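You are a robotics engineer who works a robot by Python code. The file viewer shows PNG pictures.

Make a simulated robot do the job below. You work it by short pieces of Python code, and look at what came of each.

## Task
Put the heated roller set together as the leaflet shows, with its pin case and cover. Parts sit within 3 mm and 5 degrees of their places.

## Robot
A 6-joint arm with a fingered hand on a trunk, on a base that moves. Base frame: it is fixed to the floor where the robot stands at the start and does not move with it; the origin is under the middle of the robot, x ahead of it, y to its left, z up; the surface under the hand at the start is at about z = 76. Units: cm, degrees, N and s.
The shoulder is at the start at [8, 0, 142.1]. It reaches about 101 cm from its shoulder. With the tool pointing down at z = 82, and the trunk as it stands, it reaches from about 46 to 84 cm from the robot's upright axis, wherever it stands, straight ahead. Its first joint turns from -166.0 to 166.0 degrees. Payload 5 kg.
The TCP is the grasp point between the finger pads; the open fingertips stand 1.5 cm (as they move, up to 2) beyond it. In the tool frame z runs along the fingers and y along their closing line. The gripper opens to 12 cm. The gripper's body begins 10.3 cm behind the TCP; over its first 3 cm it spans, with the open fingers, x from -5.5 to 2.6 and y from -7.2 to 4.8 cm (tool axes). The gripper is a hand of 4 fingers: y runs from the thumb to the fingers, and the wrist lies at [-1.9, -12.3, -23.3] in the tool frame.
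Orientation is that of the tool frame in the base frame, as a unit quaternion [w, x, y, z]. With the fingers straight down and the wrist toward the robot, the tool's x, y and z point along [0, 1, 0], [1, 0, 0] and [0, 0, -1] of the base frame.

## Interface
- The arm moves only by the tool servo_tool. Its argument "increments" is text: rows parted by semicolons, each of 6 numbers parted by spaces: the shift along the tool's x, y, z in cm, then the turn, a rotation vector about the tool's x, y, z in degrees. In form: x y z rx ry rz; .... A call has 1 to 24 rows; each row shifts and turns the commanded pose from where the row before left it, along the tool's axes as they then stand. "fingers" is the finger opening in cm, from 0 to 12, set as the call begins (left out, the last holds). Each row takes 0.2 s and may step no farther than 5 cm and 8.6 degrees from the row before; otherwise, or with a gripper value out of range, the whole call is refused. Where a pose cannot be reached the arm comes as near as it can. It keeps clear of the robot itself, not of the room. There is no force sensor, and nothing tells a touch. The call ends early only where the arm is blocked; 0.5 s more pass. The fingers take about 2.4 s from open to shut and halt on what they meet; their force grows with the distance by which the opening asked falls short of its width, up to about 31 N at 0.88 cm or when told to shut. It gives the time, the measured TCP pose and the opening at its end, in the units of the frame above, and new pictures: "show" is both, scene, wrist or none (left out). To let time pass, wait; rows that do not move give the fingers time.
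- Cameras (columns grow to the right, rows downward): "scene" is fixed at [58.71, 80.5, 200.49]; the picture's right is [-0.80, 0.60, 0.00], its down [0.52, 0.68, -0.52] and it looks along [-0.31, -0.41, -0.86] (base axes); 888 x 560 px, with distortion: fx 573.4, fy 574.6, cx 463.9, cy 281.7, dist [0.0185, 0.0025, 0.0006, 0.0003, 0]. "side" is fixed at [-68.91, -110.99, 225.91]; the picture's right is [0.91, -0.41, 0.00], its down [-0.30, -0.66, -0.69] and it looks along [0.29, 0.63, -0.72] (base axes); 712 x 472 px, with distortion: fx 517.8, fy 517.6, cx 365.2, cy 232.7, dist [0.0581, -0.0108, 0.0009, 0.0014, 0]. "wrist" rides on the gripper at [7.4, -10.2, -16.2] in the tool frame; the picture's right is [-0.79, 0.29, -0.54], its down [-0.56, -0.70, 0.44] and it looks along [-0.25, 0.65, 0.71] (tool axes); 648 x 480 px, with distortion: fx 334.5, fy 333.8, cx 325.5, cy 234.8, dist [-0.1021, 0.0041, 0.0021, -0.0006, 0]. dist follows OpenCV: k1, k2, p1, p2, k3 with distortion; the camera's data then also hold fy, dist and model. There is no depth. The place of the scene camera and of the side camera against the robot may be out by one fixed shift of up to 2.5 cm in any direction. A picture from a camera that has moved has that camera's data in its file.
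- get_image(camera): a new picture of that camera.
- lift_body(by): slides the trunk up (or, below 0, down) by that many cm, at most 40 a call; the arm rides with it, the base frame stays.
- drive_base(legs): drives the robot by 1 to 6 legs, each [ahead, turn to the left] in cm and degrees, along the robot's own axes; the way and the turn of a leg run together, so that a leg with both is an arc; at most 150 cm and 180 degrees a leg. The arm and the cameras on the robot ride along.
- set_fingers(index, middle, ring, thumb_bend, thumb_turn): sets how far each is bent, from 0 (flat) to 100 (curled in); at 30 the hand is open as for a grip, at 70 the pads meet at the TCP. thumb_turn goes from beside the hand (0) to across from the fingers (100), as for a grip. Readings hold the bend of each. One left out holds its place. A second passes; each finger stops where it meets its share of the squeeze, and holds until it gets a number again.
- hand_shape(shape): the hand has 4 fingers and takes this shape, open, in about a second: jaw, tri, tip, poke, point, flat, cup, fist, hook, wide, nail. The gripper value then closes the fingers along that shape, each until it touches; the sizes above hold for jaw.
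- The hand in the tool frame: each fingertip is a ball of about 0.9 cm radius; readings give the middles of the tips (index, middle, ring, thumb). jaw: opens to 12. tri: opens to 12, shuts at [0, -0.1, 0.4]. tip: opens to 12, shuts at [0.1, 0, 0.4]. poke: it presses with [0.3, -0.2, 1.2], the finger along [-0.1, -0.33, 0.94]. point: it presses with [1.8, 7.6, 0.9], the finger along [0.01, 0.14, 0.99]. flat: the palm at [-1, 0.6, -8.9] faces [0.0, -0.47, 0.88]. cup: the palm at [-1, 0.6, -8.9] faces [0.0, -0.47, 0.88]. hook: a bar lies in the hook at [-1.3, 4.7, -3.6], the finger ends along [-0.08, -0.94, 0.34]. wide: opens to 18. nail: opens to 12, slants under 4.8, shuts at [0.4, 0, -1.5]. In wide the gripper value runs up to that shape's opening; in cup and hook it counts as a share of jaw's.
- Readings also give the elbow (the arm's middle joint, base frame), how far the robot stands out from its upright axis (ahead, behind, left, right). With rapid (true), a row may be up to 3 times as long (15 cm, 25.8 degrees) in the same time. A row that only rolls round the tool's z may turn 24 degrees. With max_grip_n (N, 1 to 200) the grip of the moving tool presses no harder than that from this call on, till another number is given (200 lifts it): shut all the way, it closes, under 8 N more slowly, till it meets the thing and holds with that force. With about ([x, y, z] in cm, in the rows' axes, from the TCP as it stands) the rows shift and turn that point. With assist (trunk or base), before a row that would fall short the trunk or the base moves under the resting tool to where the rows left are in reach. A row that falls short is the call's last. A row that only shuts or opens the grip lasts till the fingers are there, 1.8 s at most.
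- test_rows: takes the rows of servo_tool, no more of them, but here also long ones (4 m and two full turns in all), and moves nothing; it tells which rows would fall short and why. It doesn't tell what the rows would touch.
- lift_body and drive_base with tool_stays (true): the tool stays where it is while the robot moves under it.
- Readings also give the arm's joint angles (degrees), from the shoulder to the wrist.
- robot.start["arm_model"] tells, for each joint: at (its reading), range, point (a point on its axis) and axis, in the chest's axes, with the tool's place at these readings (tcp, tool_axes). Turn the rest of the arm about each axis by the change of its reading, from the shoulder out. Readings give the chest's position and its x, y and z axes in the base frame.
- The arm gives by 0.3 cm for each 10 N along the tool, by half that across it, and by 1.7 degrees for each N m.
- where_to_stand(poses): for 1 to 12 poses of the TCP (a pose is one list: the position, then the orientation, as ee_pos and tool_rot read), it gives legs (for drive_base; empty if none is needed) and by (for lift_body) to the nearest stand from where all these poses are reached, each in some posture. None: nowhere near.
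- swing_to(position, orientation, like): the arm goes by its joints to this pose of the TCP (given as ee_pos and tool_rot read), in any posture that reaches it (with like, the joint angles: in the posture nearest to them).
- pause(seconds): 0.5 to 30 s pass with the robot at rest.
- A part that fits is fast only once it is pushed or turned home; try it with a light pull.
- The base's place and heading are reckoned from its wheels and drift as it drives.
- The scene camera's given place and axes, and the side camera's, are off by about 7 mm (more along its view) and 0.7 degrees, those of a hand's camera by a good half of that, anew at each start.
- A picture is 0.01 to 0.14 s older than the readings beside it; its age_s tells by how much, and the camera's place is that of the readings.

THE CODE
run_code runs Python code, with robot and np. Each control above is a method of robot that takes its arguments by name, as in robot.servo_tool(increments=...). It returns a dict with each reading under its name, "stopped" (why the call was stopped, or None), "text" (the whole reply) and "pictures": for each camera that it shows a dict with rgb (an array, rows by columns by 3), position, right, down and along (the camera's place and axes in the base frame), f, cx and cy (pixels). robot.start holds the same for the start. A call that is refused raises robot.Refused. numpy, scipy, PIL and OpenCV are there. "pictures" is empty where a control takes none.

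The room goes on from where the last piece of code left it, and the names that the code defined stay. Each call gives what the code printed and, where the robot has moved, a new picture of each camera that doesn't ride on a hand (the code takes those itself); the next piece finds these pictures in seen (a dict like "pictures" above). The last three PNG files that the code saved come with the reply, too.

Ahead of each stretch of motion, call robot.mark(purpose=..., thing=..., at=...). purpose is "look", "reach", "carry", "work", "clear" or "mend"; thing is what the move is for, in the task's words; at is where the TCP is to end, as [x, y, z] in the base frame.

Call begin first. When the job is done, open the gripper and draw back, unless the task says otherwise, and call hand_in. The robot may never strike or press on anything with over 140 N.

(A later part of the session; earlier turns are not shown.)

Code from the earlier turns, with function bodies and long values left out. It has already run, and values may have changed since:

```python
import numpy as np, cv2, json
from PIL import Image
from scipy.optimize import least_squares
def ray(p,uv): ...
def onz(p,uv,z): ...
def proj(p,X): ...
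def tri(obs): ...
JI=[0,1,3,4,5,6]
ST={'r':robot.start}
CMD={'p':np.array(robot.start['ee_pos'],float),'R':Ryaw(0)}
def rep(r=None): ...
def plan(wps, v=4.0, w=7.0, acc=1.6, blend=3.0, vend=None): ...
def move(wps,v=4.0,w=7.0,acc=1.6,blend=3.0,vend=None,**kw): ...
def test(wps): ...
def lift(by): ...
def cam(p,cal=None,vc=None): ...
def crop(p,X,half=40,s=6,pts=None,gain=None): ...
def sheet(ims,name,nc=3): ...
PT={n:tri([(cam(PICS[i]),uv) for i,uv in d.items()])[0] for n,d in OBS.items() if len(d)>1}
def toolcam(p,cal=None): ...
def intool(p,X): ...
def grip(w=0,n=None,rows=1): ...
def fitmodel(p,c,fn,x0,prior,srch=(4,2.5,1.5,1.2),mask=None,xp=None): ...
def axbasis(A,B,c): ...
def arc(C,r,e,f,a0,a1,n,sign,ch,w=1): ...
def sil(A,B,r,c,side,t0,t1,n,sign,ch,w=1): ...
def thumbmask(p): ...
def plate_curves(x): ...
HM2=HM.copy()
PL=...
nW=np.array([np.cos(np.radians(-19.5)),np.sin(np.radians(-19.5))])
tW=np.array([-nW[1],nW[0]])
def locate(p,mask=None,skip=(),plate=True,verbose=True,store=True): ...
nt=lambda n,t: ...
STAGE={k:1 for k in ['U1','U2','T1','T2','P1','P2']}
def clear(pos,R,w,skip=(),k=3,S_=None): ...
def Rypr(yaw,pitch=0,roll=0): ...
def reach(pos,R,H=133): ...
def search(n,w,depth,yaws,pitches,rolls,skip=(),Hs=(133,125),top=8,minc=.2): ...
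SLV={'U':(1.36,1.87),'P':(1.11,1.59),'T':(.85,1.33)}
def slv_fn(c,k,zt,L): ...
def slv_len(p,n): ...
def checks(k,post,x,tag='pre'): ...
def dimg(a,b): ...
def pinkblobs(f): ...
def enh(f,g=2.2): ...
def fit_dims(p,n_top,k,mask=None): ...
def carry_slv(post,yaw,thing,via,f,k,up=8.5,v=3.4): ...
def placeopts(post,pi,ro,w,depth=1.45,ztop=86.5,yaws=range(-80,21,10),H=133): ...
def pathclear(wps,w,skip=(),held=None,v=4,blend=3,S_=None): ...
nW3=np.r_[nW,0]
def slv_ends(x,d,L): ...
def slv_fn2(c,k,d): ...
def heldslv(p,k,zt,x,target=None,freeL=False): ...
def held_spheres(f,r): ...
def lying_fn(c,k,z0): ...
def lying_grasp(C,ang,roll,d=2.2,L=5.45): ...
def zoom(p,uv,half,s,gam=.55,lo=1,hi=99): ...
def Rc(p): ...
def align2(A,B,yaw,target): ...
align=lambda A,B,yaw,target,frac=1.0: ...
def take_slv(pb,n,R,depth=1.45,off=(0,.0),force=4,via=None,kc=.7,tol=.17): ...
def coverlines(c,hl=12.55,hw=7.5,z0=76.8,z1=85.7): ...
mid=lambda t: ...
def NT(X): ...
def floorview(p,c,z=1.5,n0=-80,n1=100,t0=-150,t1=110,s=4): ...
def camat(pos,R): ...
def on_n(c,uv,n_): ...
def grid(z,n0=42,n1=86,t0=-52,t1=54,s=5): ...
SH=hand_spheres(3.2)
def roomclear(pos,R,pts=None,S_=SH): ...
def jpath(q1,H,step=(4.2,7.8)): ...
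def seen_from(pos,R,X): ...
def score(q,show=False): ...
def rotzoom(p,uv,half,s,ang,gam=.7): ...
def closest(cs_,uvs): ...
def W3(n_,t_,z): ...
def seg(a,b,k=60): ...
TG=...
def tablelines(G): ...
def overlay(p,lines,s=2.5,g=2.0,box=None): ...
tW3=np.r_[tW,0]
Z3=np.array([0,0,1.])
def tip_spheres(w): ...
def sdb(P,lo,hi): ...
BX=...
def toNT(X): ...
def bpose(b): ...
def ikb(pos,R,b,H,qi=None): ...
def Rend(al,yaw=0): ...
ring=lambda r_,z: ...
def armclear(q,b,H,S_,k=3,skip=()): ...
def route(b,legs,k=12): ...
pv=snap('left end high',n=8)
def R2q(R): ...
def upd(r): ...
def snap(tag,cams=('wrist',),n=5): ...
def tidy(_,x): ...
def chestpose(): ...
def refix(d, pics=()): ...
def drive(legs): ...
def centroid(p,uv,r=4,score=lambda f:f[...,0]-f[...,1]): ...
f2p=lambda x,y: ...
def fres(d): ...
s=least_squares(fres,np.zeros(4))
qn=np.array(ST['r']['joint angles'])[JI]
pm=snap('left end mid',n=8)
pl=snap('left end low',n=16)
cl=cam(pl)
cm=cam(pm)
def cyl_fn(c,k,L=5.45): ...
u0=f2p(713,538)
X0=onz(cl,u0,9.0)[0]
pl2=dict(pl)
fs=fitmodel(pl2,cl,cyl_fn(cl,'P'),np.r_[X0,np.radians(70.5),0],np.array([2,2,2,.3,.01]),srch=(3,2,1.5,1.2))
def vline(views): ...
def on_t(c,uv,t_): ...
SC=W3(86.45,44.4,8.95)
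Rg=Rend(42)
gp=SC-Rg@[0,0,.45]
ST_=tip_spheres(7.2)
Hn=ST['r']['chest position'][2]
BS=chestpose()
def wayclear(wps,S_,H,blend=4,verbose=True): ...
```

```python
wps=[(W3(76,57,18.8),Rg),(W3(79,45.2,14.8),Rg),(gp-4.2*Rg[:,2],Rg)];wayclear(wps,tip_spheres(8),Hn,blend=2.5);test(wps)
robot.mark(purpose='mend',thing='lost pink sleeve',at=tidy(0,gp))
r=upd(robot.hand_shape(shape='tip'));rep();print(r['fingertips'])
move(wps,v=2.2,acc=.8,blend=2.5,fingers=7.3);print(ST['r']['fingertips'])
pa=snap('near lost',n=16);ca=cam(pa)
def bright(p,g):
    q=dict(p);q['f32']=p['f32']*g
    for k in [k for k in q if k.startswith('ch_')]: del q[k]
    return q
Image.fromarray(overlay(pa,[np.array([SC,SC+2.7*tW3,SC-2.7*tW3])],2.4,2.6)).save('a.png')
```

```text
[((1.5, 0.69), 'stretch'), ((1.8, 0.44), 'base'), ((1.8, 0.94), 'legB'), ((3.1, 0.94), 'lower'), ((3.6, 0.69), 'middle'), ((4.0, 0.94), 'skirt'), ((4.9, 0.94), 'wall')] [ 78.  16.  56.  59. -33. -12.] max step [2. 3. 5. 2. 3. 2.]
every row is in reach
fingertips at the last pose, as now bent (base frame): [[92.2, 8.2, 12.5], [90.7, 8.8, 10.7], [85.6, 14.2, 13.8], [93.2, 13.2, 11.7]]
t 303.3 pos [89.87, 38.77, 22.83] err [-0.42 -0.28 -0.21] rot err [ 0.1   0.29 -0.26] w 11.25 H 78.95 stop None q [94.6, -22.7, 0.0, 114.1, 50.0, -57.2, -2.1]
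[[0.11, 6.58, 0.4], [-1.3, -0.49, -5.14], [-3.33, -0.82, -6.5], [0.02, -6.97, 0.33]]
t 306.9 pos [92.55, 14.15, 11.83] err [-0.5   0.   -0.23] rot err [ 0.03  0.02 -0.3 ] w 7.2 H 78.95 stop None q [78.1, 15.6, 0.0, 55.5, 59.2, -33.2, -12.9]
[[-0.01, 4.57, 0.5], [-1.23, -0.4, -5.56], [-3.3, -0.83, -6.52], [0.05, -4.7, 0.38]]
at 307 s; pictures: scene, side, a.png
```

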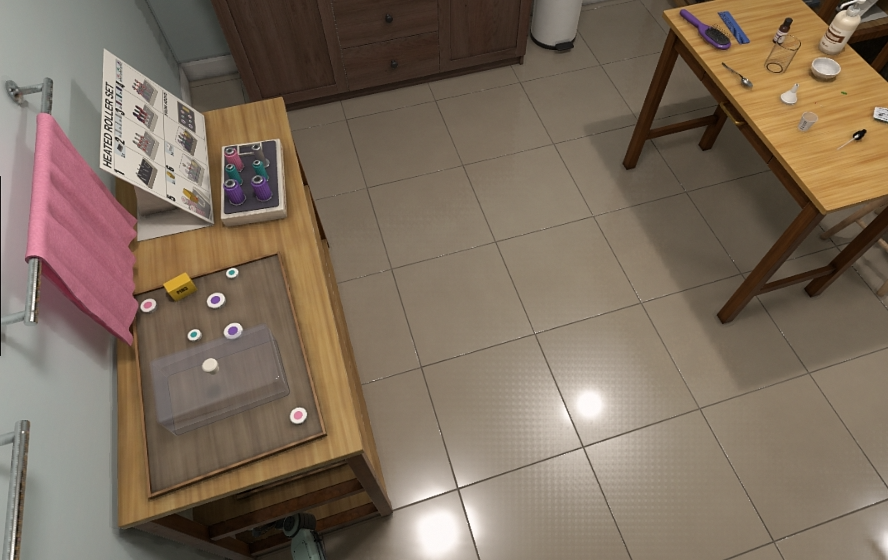

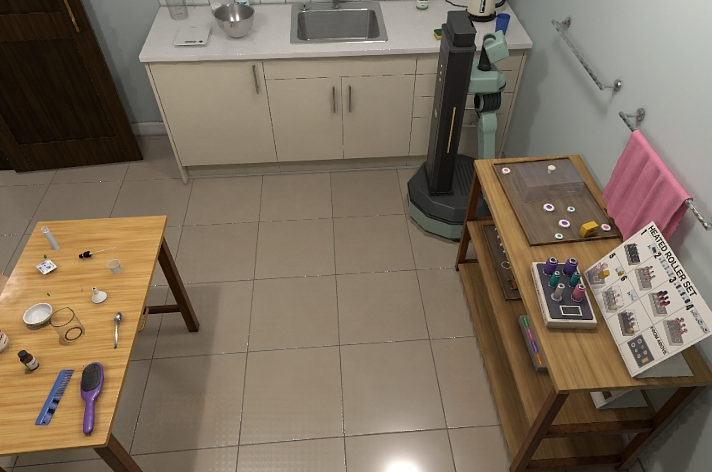

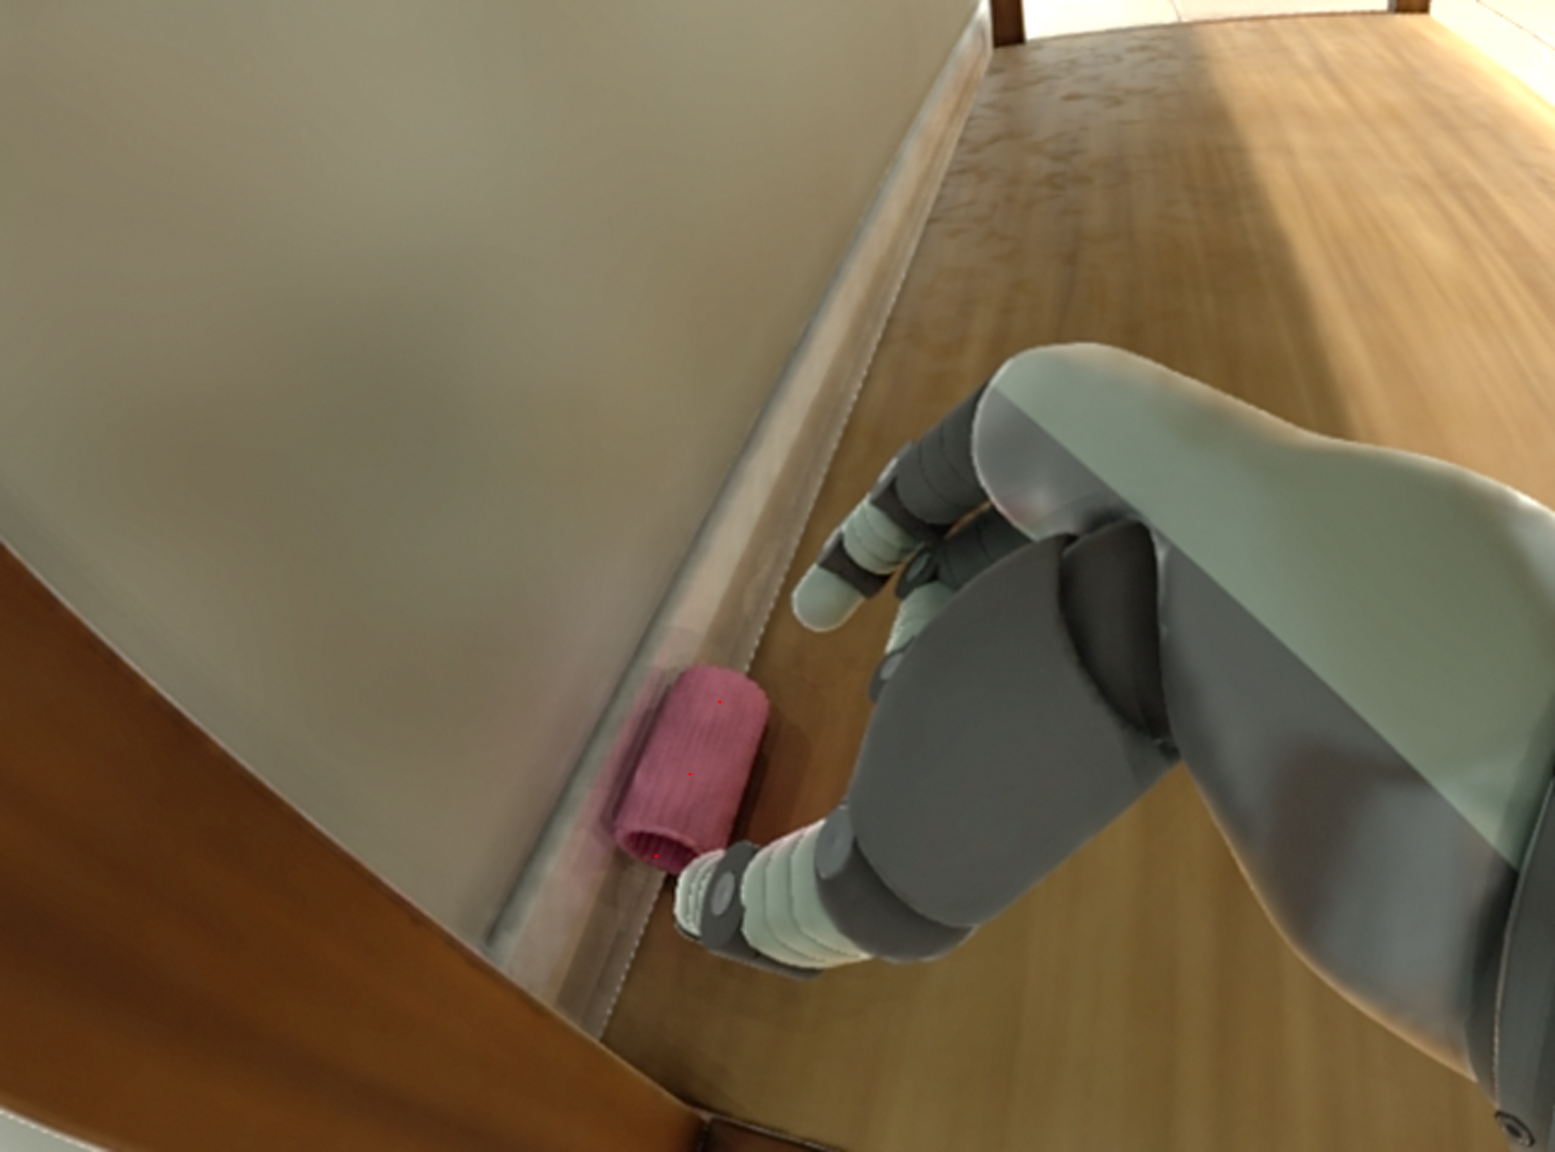

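```python
pa2=bright(pa,2.5)
fa=fitmodel(pa2,ca,cyl_fn(ca,'P'),np.r_[SC,np.radians(71),0],np.array([2,2,2,.3,.01]),srch=(3,2,1.5,1.2),mask=thumbmask(pa));print('near only',toNT(fa['x'][:3]),np.degrees(fa['x'][3:]),fa['rms'],fa['n'])
X,e=tri([(cl,proj(cl,fs['x'][:3])[0]),(ca,proj(ca,fa['x'][:3])[0])]);print('tri',toNT(X),e)
for nm,P_ in (('SC',SC),('near',fa['x'][:3]),('tri',X)): print(nm,intool(pa,P_))
# shelf back edge and skirting as lines
def planeline(c,pts):
    ds=[np.ravel(ray(c,f2p(*u))) for u in pts];P0=toNT(c['position'])[0];return [(P0,toNT(d)[0]) for d in ds]
def nz(c,u,z): return toNT(onz(c,f2p(*u),z))[0].round(2)
for z in (7.4,7.8,8.2): print(z,'shelf edge',nz(ca,(750,670),z),nz(ca,(603,1035),z),nz(cl,(751,495),z))
sheet([crop(pa,proj(ca,SC)[0],50,9,[fa['E'],fa['M']])],'a.png',1)
```

```text
near only [[86.31 44.22  9.01]] [72.45  0.43] 0.2187924188816766 [32, 60, 20, 27, 30]
tri [[86.57 43.95  8.51]] [array([-0., -0.]), array([0.2, 0. ])]
SC [ 0.33 -0.26  4.91]
near [ 0.27 -0.08  4.76]
tri [0.08 0.19 5.29]
7.4 shelf edge [86.64 39.2   7.4 ] [86.72 51.64  7.4 ] [86.06 38.63  7.4 ]
7.8 shelf edge [86.43 39.5   7.8 ] [86.51 51.7   7.8 ] [85.79 39.11  7.8 ]
8.2 shelf edge [86.22 39.79  8.2 ] [86.3  51.76  8.2 ] [85.53 39.59  8.2 ]
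at 307 s; pictures: a.png
```

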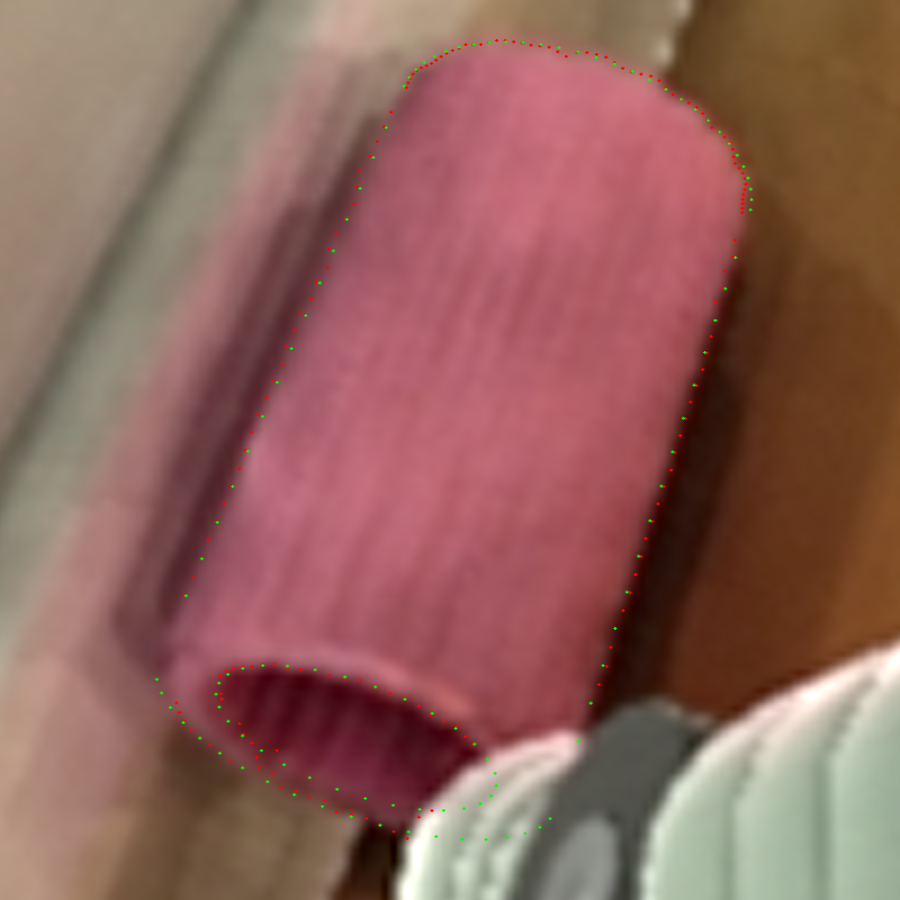

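```python
move([(CMD['p']+CMD['R']@np.array([.2,0,4.35]),CMD['R'])],v=1.2,acc=.6)
pa=snap('at lost',n=16);tcam=toolcam(pa)
def cylt_fn(c,k,L=5.45):
    rb,ro=SLV[k]
    def fn(x):
        a=np.array([x[3],1,x[4]]);a=a/np.linalg.norm(a);C=np.array(x[:3]);A,B=C-a*L/2,C+a*L/2
        u,e,f=axbasis(A,B,c)
        return [arc(A,rb,e,f,0,354,60,1,'max'),arc(B,ro,e,f,-85,85,60,0,'rgb'),arc(A,ro,e,f,95,265,40,0,'rgb'),sil(A,B,ro,c,1,.1,.95,30,0,'rgb'),sil(A,B,ro,c,-1,.1,.95,30,0,'rgb')]
    return fn
ft=fitmodel(bright(pa,2.5),tcam,cylt_fn(tcam,'P'),[.05,0,.45,0,0],np.array([1,1,1,.1,.1]),mask=thumbmask(pa));print(ft['x'],ft['rms'],ft['n'],pa['tips'])
sheet([crop(pa,(320,305),75,6,[ft['E'],ft['M'],proj(tcam,pa['tips'][[0,3]])])],'a.png',1)
```

```text
t 308.4 pos [95.65, 12.87, 9.13] err [-0.58 -0.16 -0.17] rot err [ 0.03  0.02 -0.3 ] w 7.2 H 78.95 stop None q [74.1, 20.2, 0.0, 43.2, 70.2, -26.4, -23.6]
[ 0.03 -0.07  0.58  0.02  0.03] 0.1709300415699031 [34, 60, 13, 30, 28] [[-0.01  4.57  0.5 ]
 [-1.23 -0.4  -5.56]
 [-3.3  -0.83 -6.52]
 [ 0.05 -4.7   0.38]]
at 308 s; pictures: scene, side, a.png
```

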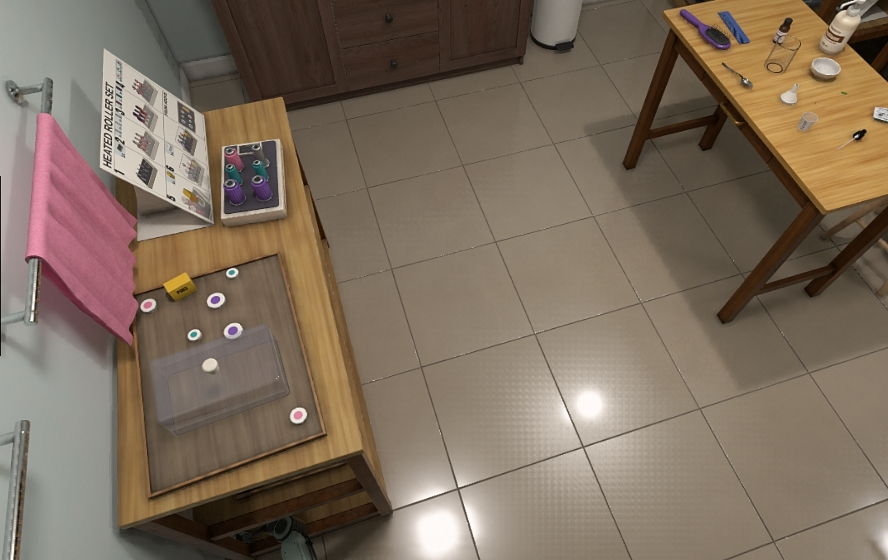

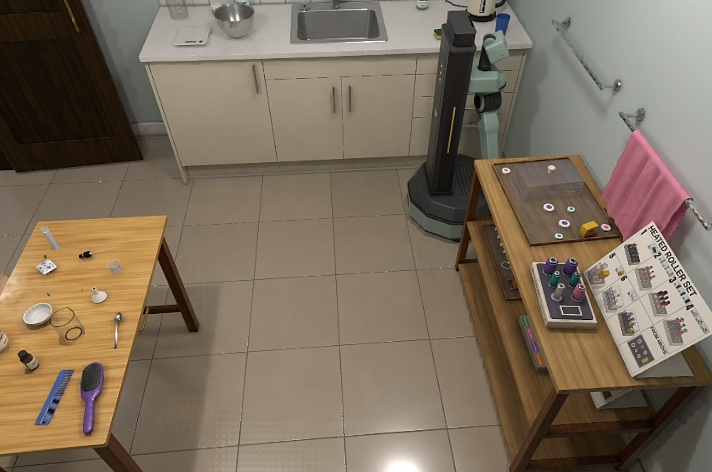

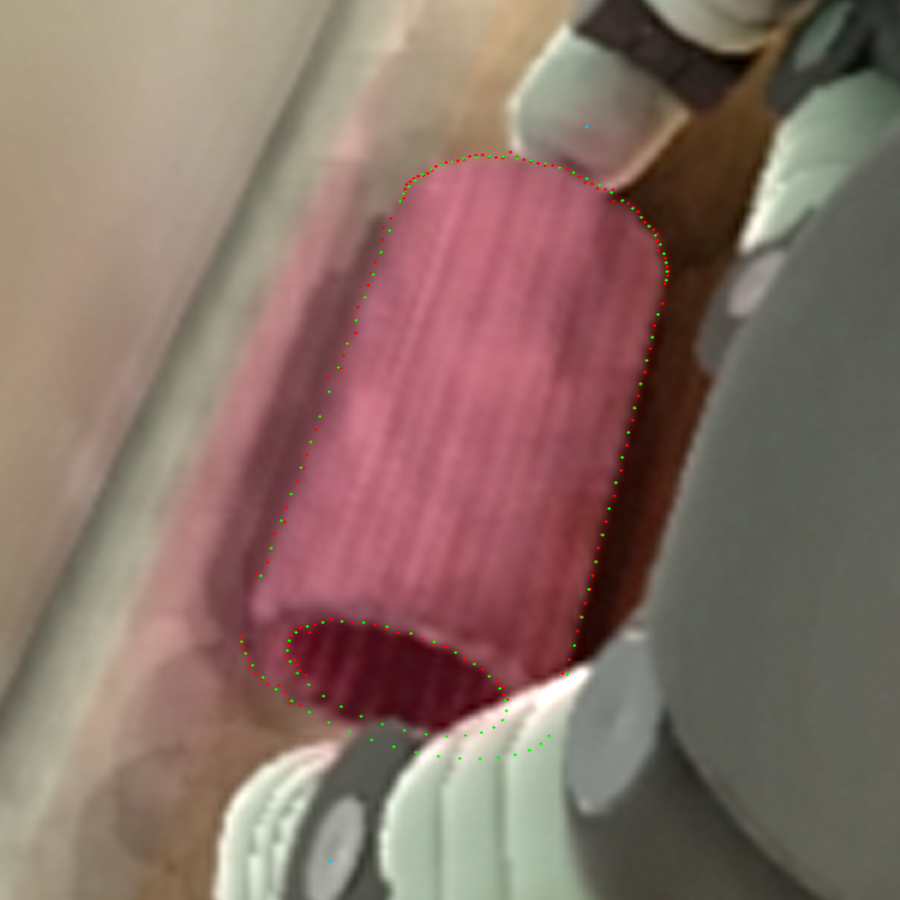

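```python
grip(3.5,5)
h=snap('held lost',n=8);f1=fitmodel(bright(h,2.5),tcam,cylt_fn(tcam,'P'),ft['x'],np.array([1,1,1,.1,.1]),mask=thumbmask(h));print(f1['x'],f1['rms'],f1['n'])
assert 3.7<ST['r']['gripper_width']<5.9
move([(CMD['p']+1.6*Z3-1.0*nW3,CMD['R']),(CMD['p']+2.8*Z3-3.2*nW3,CMD['R'])],v=1.0,acc=.5,blend=1)
h2=snap('lifted lost',n=8);f2=fitmodel(bright(h2,2.5),tcam,cylt_fn(tcam,'P'),f1['x'],np.array([1,1,1,.1,.1]),mask=thumbmask(h2));print(f2['x'],f2['rms'],f2['n'],h2['tips'])
sheet([crop(h,(320,305),75,6,[f1['E'],f1['M']]),crop(h2,(320,305),75,6,[f2['E'],f2['M']])],'a.png',2)
```

```text
t 309.9 pos [95.65, 12.88, 9.14] err [-0.58 -0.15 -0.16] rot err [ 0.03  0.02 -0.3 ] w 4.08 H 78.95 stop None q [74.0, 20.2, 0.0, 43.3, 70.0, -26.5, -23.5]
[[0.02, 2.82, 0.45], [-1.1, -0.42, -6.27], [-3.36, -0.82, -7.2], [0.05, -3.07, 0.24]]
[-0.52  0.84  1.73 -0.01 -0.01] 0.2689399460963312 [5, 40, 8, 17, 28]
t 311.6 pos [92.67, 14.03, 11.98] err [-0.54 -0.06 -0.12] rot err [ 0.03  0.02 -0.3 ] w 3.98 H 78.95 stop None q [77.9, 15.7, 0.0, 55.5, 59.0, -33.1, -12.5]
[-0.53  1.26  1.65  0.01 -0.04] 0.24592759628273536 [0, 54, 9, 16, 30] [[ 0.1   2.64  0.43]
 [-1.1  -0.25 -6.66]
 [-3.33 -0.59 -7.59]
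 [ 0.11 -3.01  0.28]]
at 312 s; pictures: scene, side, a.png
```

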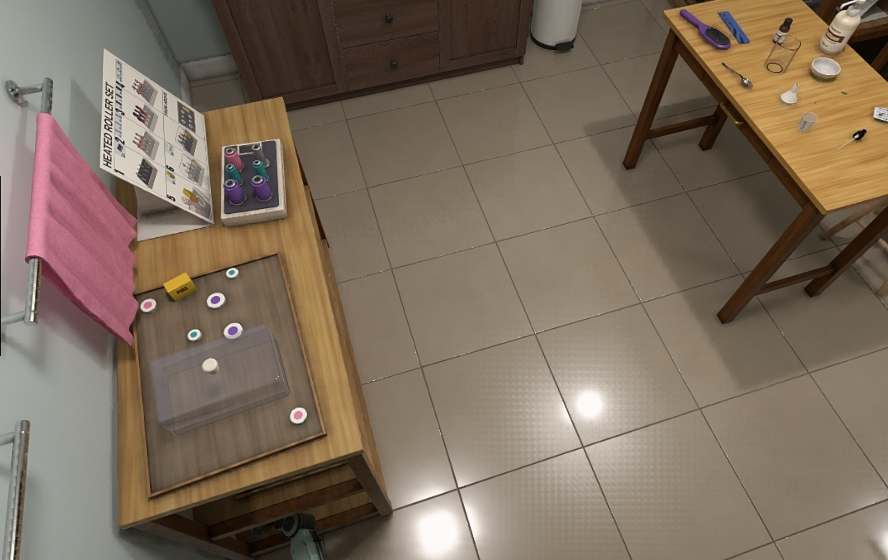

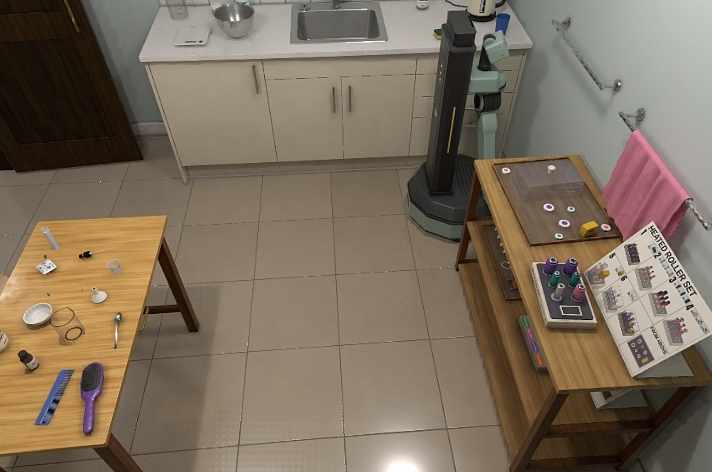

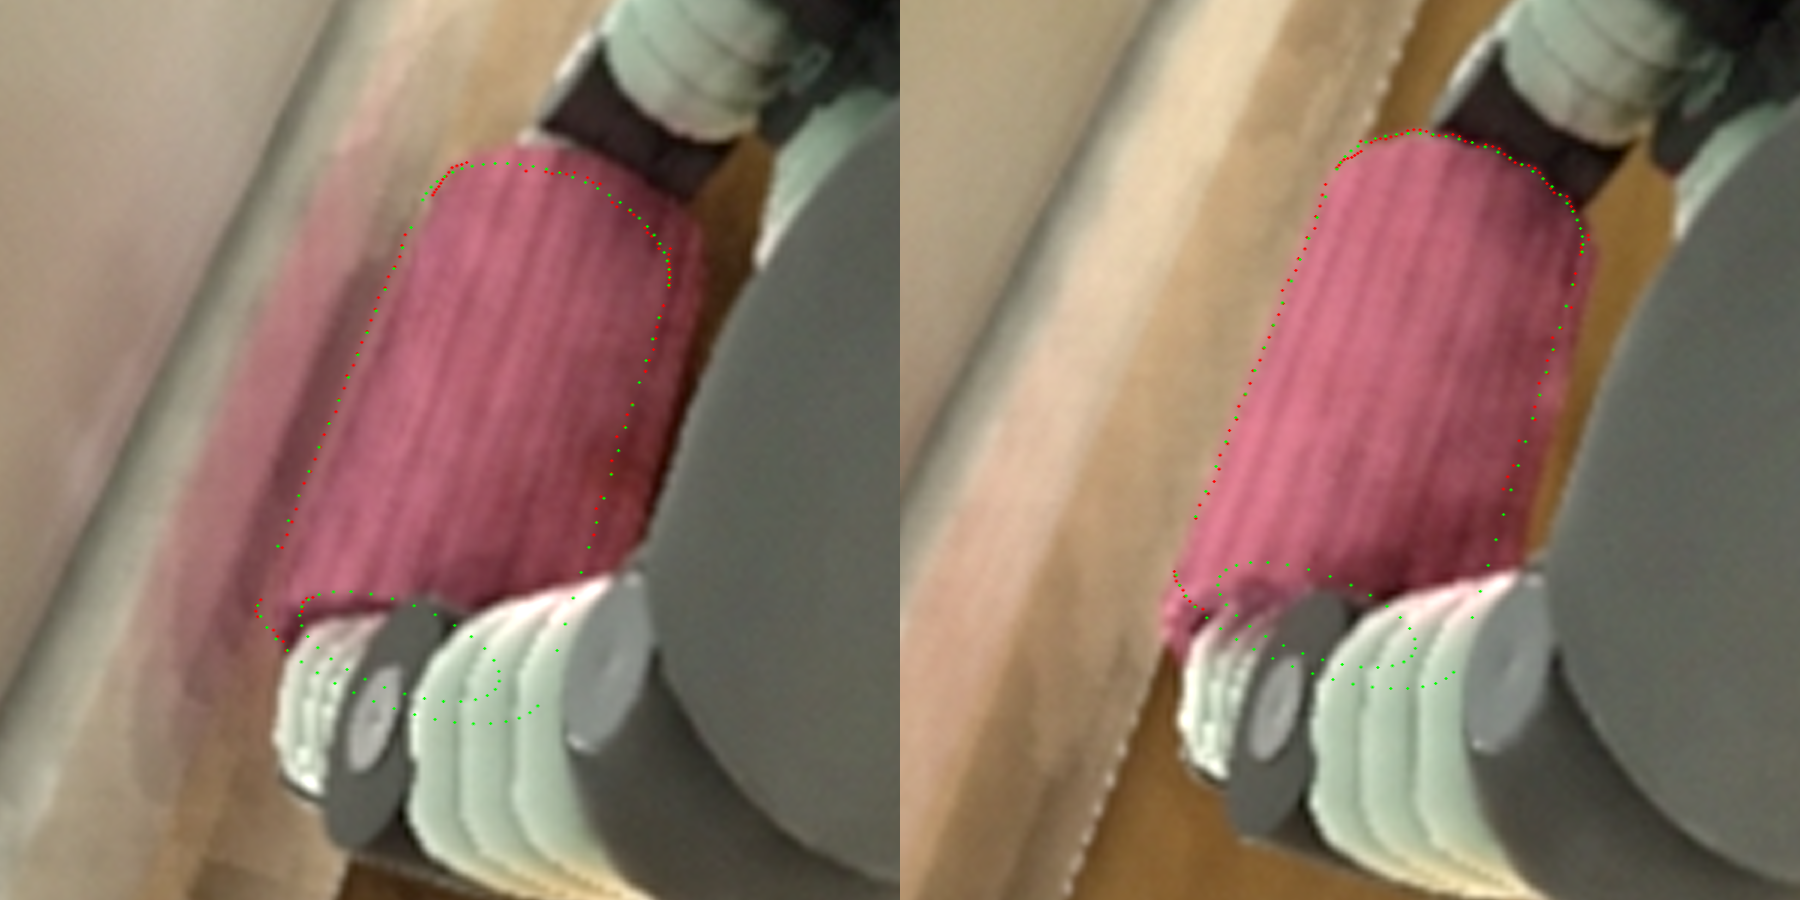

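```python
def fit_end(h,x0,g=2.5):
    best=None
    for dz in (0,-.4):
        ff=fitmodel(bright(h,g),tcam,cylt_fn(tcam,'P'),np.array(x0)+[0,0,dz,0,0],np.array([.3,.3,.3,.1,.1]),srch=(3,2,1.5,1.2),mask=thumbmask(h))
        if best is None or sum(ff['n'])>sum(best['n']): best=ff
    print(best['x'],best['rms'],best['n']);return best
f2=fit_end(h2,[.05,-.2,.15,0,0])
wps=[(W3(78.5,45.4,14.6),Rg),(W3(75.5,57,18.3),Rg),(W3(72,68,23),Rg)];wayclear(wps,tip_spheres(4.1),Hn,blend=2.5);test(wps)
robot.mark(purpose='mend',thing='lost pink sleeve',at=tidy(0,W3(72,68,94)))
move(wps,v=2.2,acc=.8,blend=2.5)
qn=np.array(ST['r']['joint angles'])[JI];print([armclear(qn,BS,H,tip_spheres(4.1),1) for H in (85,95,110,125,135,150)])
h3=snap('out lost',n=6);f3=fit_end(h3,f2['x'],1.5)
sheet([crop(h2,(320,305),75,6,[f2['E'],f2['M']]),crop(h3,(320,305),75,6,[f3['E'],f3['M']])],'a.png',2)
assert ST['r']['gripper_width']>3.7
lift(40);lift(31)
h4=snap('up lost',n=6);f4=fit_end(h4,f3['x'],1.5)
Image.fromarray(overlay(h4,[np.vstack([seg((38.8,57.3,76.15),(87.6,57.1,76.15)),seg((87.6,57.1,76.15),(87.6,0,76.15))]),np.array([PT[k] for k in('knob','capP1','capU1','capU2','capT2','capT1')])],2.2,1.5)).save('b.png')
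```

```text
[-0.    0.08  0.18 -0.01  0.04] 0.2231549138134556 [0, 58, 5, 20, 30]
[((1.5, 0.41), 'base'), ((1.8, 0.18), 'stretch'), ((3.5, 0.0), 'legB'), ((3.6, 0.0), 'lower'), ((4.0, 0.18), 'middle'), ((4.8, 0.0), 'skirt'), ((5.6, 0.0), 'wall')] [ 95. -24. 115.  50. -59.  -4.] max step [2. 3. 5. 2. 3. 2.]
every row is in reach
fingertips at the last pose, as now bent (base frame): [[89.2, 34.2, 22.7], [84.6, 39.1, 26.6], [82.6, 40.1, 25.6], [91.1, 39.6, 22.8]]
t 315.4 pos [90.38, 39.83, 22.97] err [-0.19 -0.24 -0.03] rot err [ 0.05  0.17 -0.29] w 4.0 H 78.95 stop None q [95.1, -23.6, 0.0, 115.3, 49.8, -58.8, -3.4]
[[(6.0, 'stretch')], [(5.3, 'middle')], [(7.0, 'middle')], [(4.3, 'top')], [(5.1, 'top')], [(14.8, 'rails')]]
[ 0.24 -0.22 -0.3  -0.04  0.11] 0.16242702910919862 [0, 60, 8, 19, 30]
t 320.6 pos [90.38, 39.86, 62.85] err [-0.19 -0.21 -0.15] rot err [ 0.26  0.14 -0.2 ] w 3.79 H 118.97 stop None q [95.1, -23.5, 0.0, 115.0, 49.9, -58.7, -3.5]
t 324.8 pos [90.31, 39.88, 93.94] err [-0.26 -0.19 -0.06] rot err [ 0.1   0.16 -0.4 ] w 3.79 H 149.84 stop None q [95.0, -23.5, 0.0, 115.3, 49.8, -58.8, -3.2]
[ 0.22 -0.23 -0.24 -0.03  0.1 ] 0.16614523920016708 [3, 60, 8, 20, 30]
at 325 s; pictures: scene, side, a.png, b.png
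```

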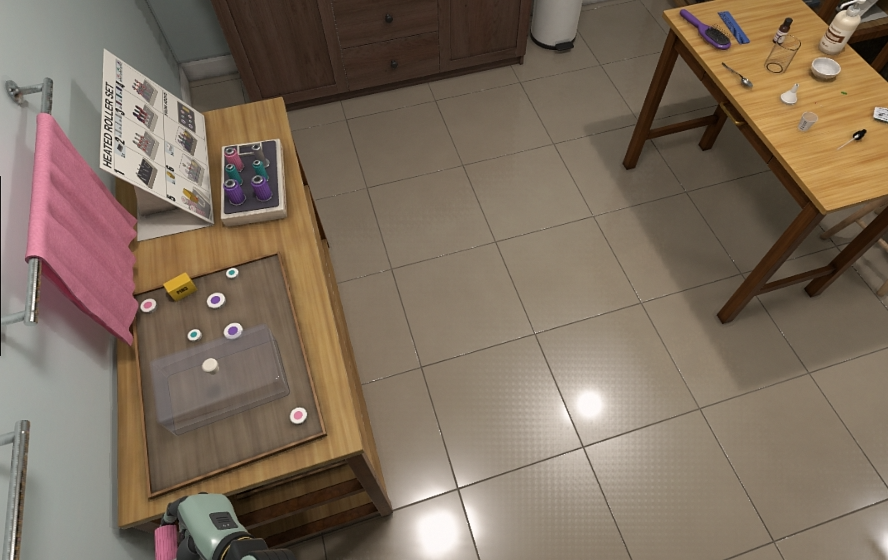

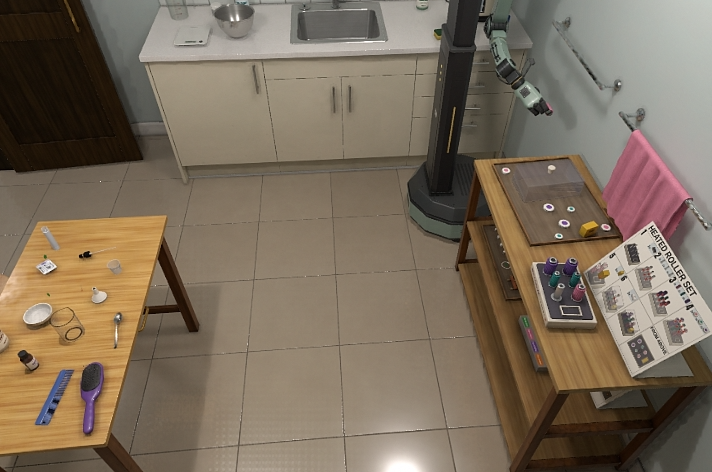

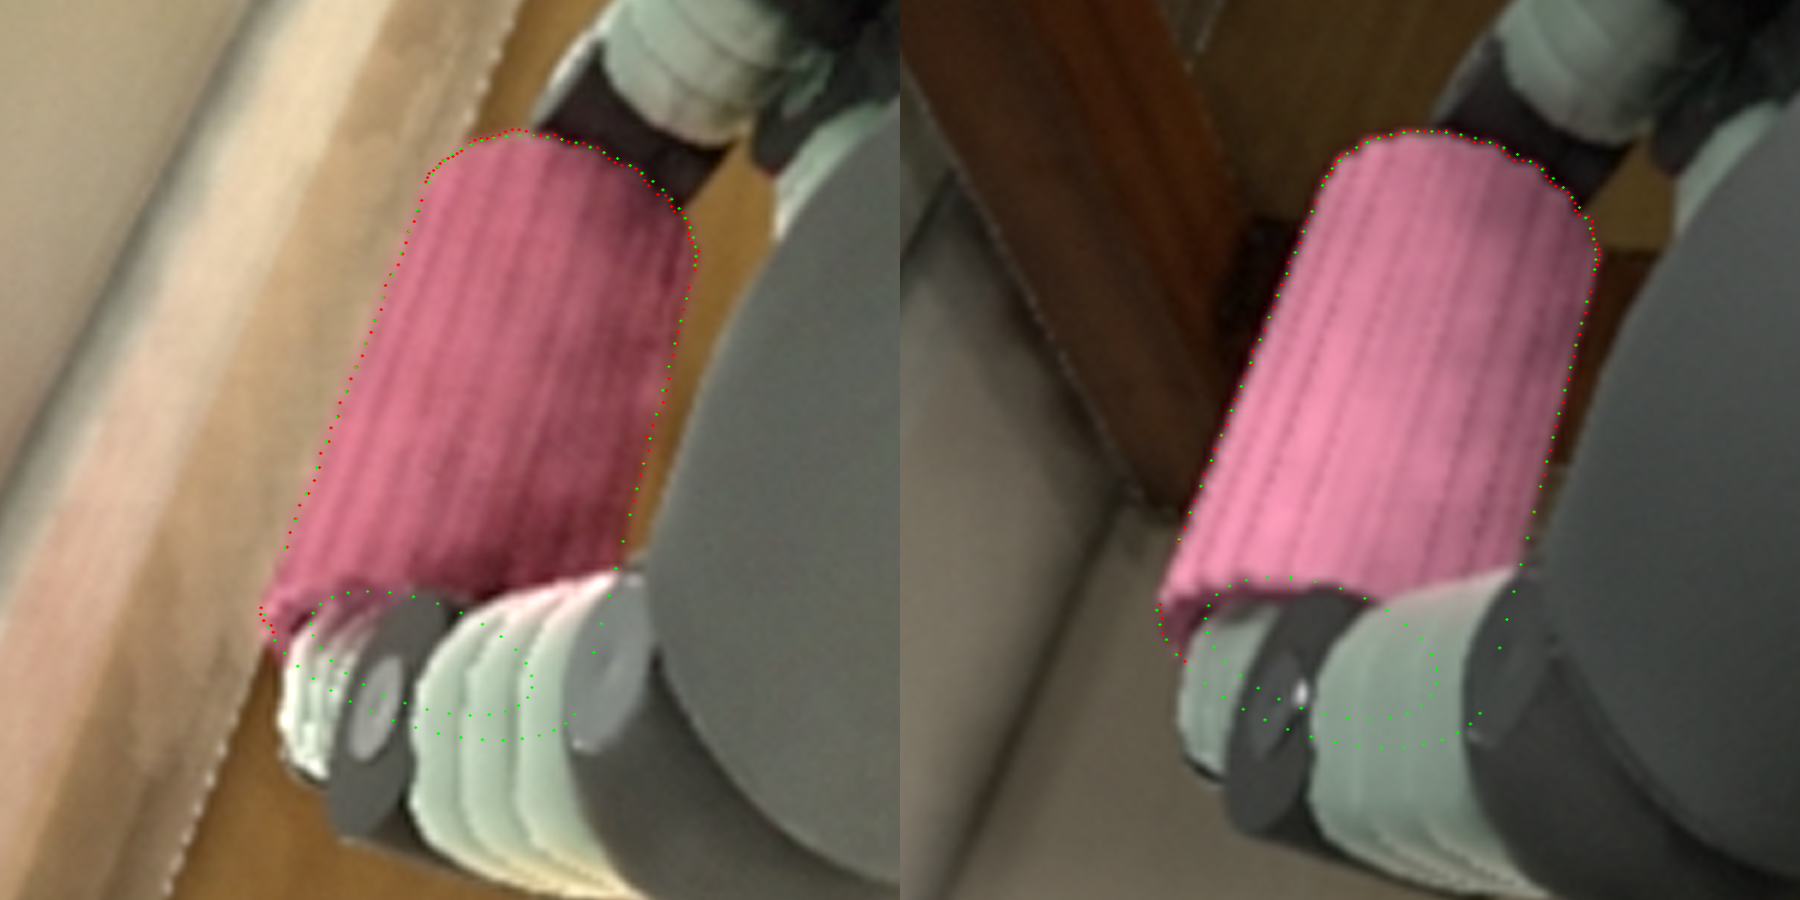

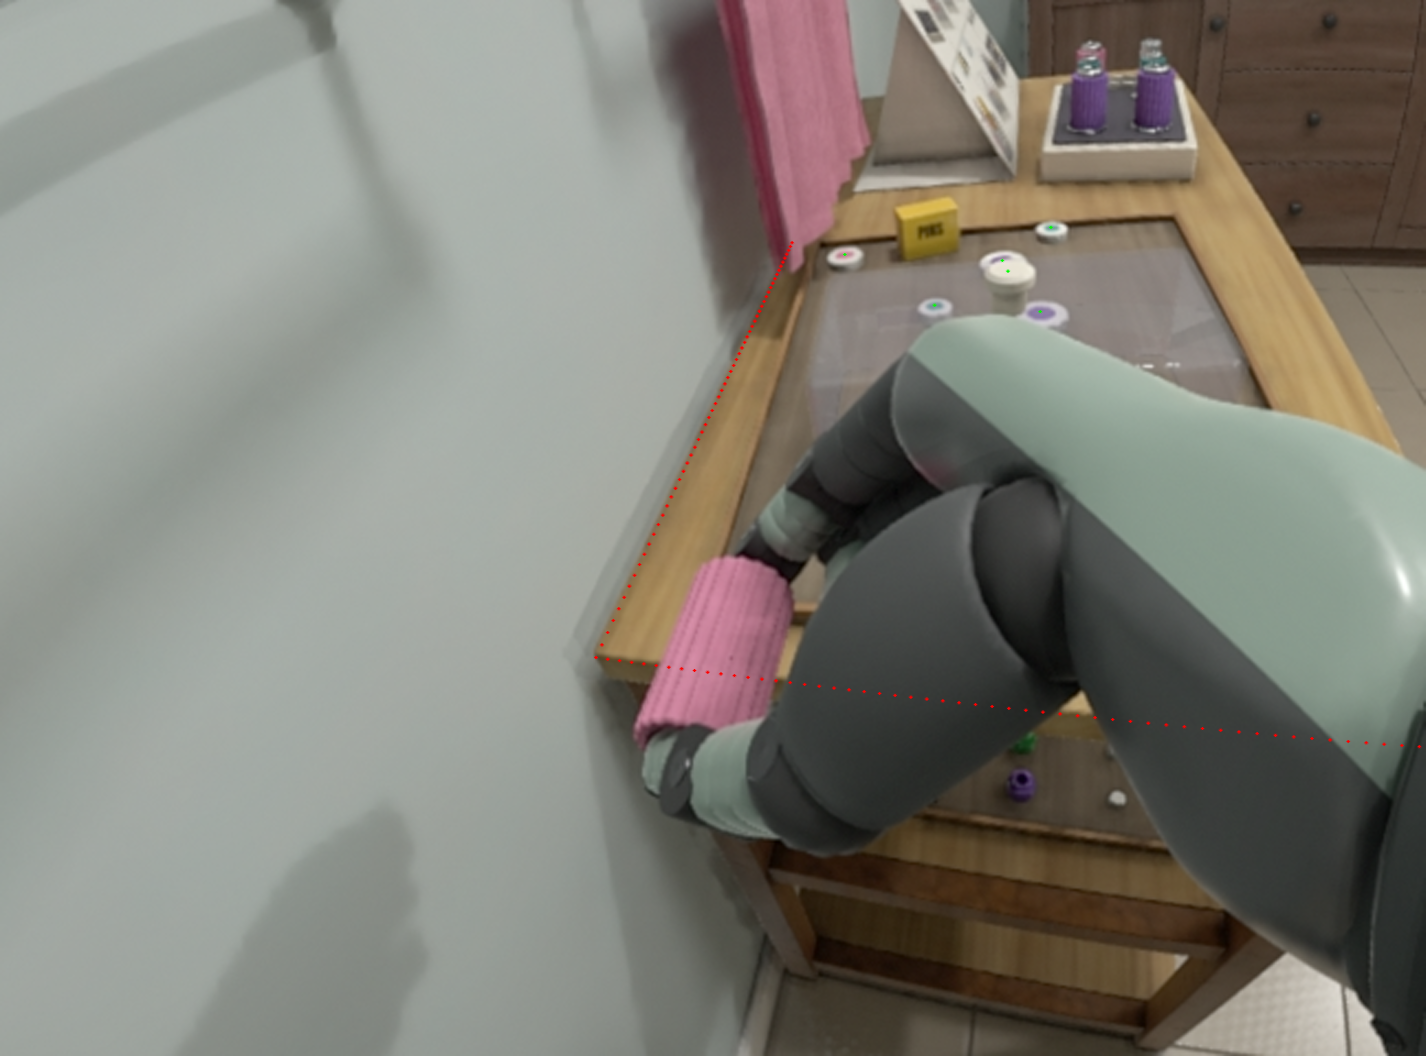

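```python
BS=chestpose();th=70.5-BS[2]
mk=lambda d:[[-d[0],0],[-36*np.radians(th),th],[-d[1],0],[0,-70.5]]
s=least_squares(lambda d:route(BS,mk(d))[-1][:2]-nt(-.5,0),[12,66]);legs=mk(s.x);print(np.round(legs,1))
rt=route(BS,legs);qn=np.array(ST['r']['joint angles'])[JI]
print(min(armclear(qn,b,150,tip_spheres(4),1)[0] for b in rt), min(sdb(toNT(np.r_[b[:2],10]),(38.6,-57,0),(88,57.6,79))[0] for b in rt)-29.6)
robot.mark(purpose='mend',thing='lost pink sleeve',at=tidy(0,[25,-34,94]))
r=drive(legs);print(r['text'])
pv=snap('back',n=8);f5=fit_end(pv,f4['x'],1.5)
Image.fromarray(overlay(pv,[np.array([np.r_[PT['post'+k][:2],87.1] for k in STAGE]),np.array([PT[k] for k in('knob','capP1','capU1','capU2','capT2','capT1')]),np.vstack([cv[0] for cv in plate_curves(PL)])],2.4,1.5)).save('b.png')
```

```text
[[-11.4   0. ]
 [-57.4  91.4]
 [-65.8   0. ]
 [  0.  -70.5]]
(4.5, 'stuff') 9.500000000000007
[-0.42  2.37 -1.18] None
t 337.7 pos [23.75, -31.41, 94.07] err [-0.21 -0.34  0.07] rot err [ 0.14  0.1  -0.17] w 3.97 H 149.9 stop None q [95.2, -23.5, 0.0, 115.3, 49.8, -59.0, -3.3]
time_s: 337.7
ee_pos: [22.79, -34.07, 94.07]
tool_rot: [0.0, 0.914, -0.003, 0.406]
gripper_width: 3.97
shape: tip
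bend: [58.0, 97.0, 99.0, 55.0, 100.0]
fingertips: [[0.06, 2.59, 0.43], [-1.05, -0.39, -6.31], [-3.31, -0.7, -7.25], [0.13, -3.04, 0.26]]
joint angles: [95.2, -23.5, 0.0, 115.3, 49.8, -59.0, -3.3]
elbow: [8.51, 12.16, 111.08]
trunk travel left (down, up): [-77.8, 6.2]
robot x, y, heading: [-1.08, 0.03, -1.7]
stands out: [29.6, 29.6, 33.8, 39.0]
chest position: [-1.17, -0.14, 149.9]
chest axes: [[0.9996, -0.027, 0.0004], [0.027, 0.9996, 0.0002], [-0.0004, -0.0002, 1.0]]
cut short: leg 2
[ 0.25 -0.13 -0.12 -0.04  0.11] 0.16657388856955654 [1, 57, 8, 21, 28]
at 338 s; pictures: scene, side, b.png
```

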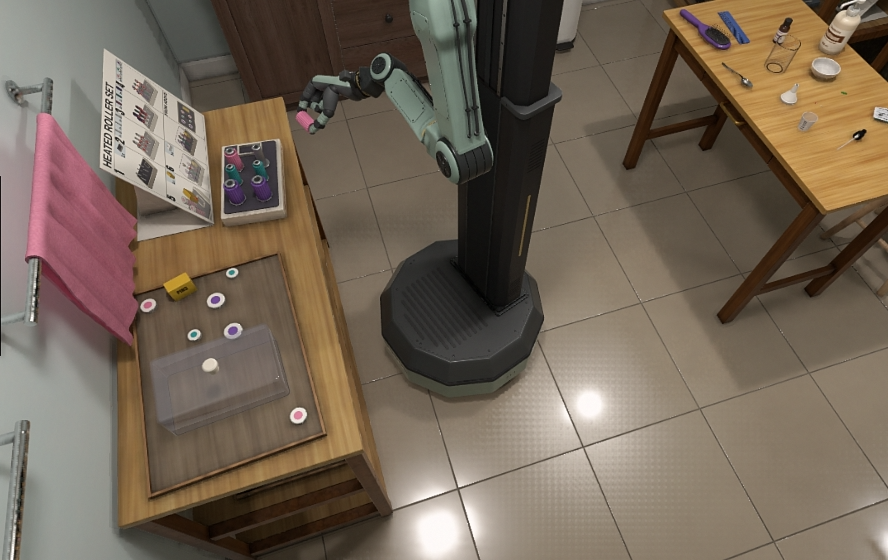

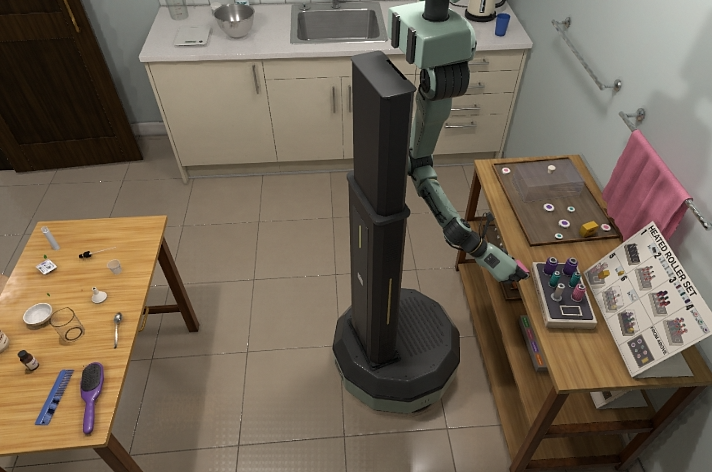

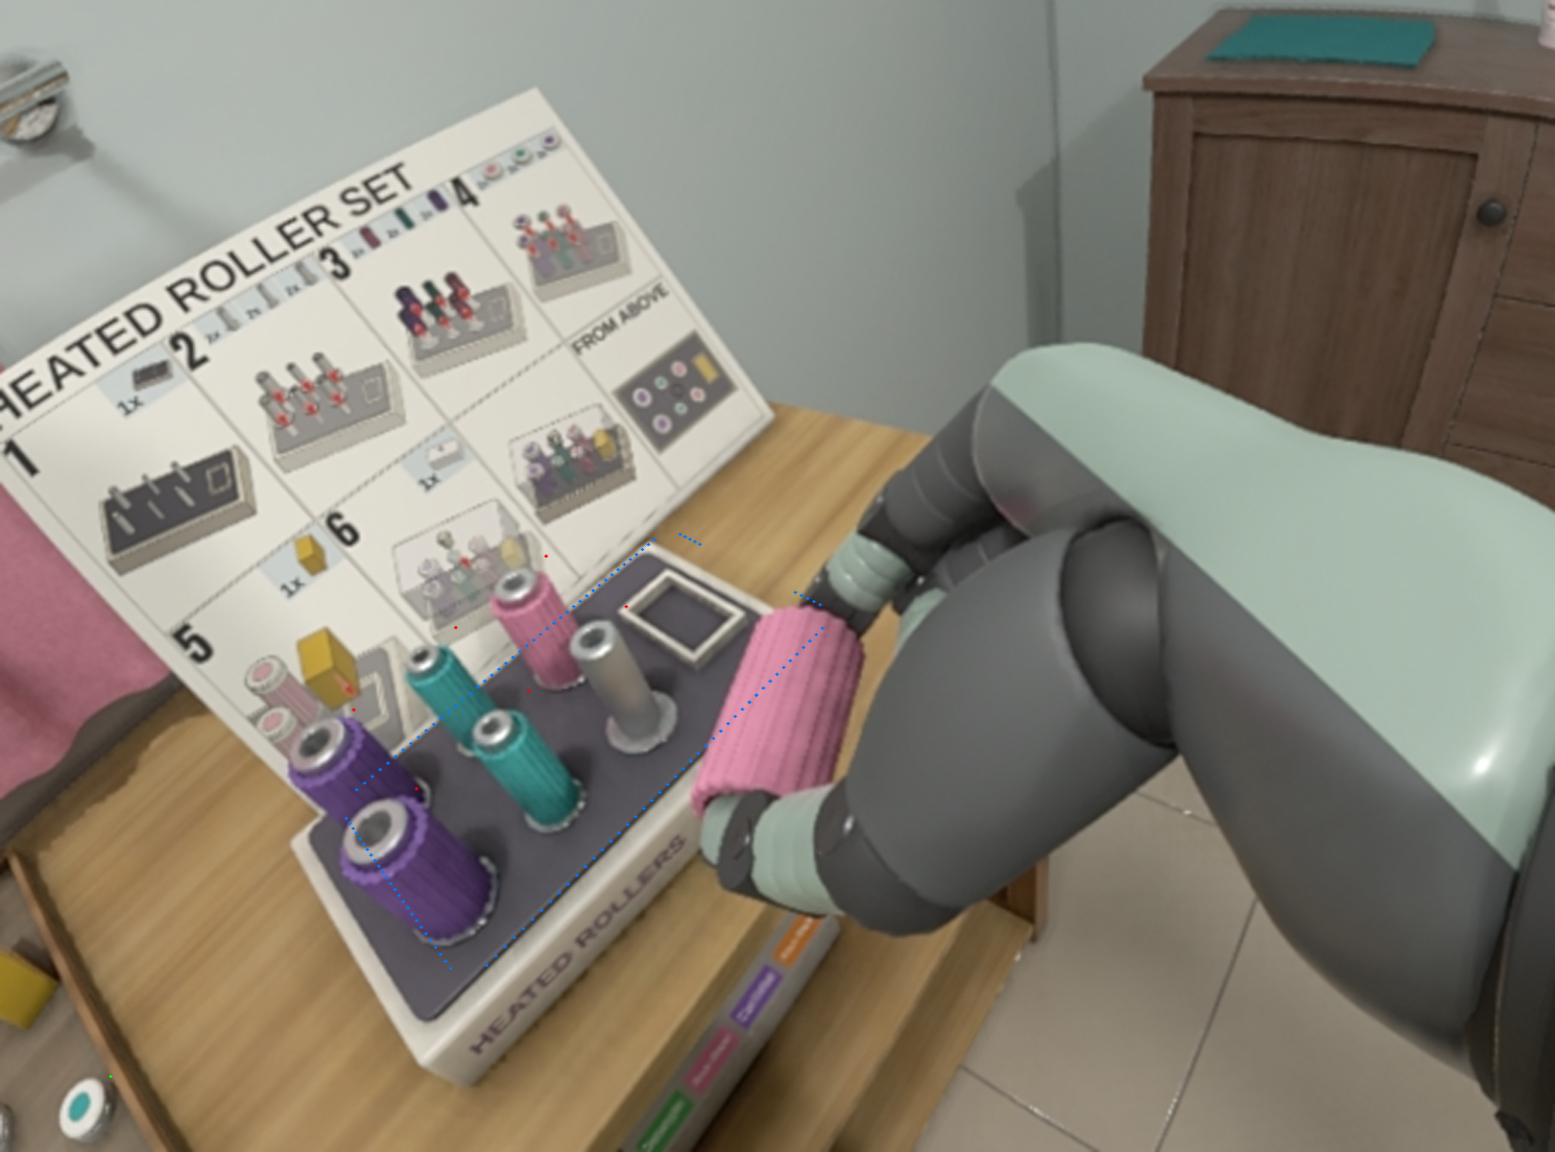

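```python
obs_=[(np.r_[PT['post'+k][:2]+[.04,-.04],87.1],f2p(*u)) for k,u in dict(U1=(375,828),U2=(319,745),T1=(492,727),T2=(423,657),P1=(594,640),P2=(516,585)).items()]+[(PT['capT1'],centroid(pv,f2p(80,1107),7,lambda f:f[...,1]-f[...,0]))]
s=least_squares(fres,np.zeros(4));print(s.x,s.fun.round(1))
refix([s.x[0],s.x[1],0,s.x[3]],[pv])
HM3=HM2.copy();cv2.fillPoly(HM3,[np.array([(280,335),(315,245),(365,245),(365,340)],np.int32)],1)
locate(pv,mask=HM3,store=False);print(chestpose())
Image.fromarray(overlay(pv,[np.array([np.r_[PT['post'+k][:2],87.1] for k in STAGE]),np.array([PT[k] for k in('capT1',)]),np.vstack([cv[0] for cv in plate_curves(PL)])],3.5,1.5,box=(0,190,400,480))).save('b.png')
```

```text
[-0.67 -2.11  0.03  0.3 ] [ 0.2  0.5 -0.9 -0.8 -0.   0.4 -0.3  0.4  0.1 -0.2  0.1 -0.6  0.9 -0.   0.1]
view 169 vc [ 0.   -0.08  0.03  0.22  0.24 -0.04] sd [0.03 0.04 0.06] plate n 75 rms 0.19 capT1[-0. -0.]
  true-cmd [-0.19 -0.26  0.04] [ 0.39  0.35 -0.25]
[-1.27  0.13 -0.88]
at 338 s; pictures: b.png
```

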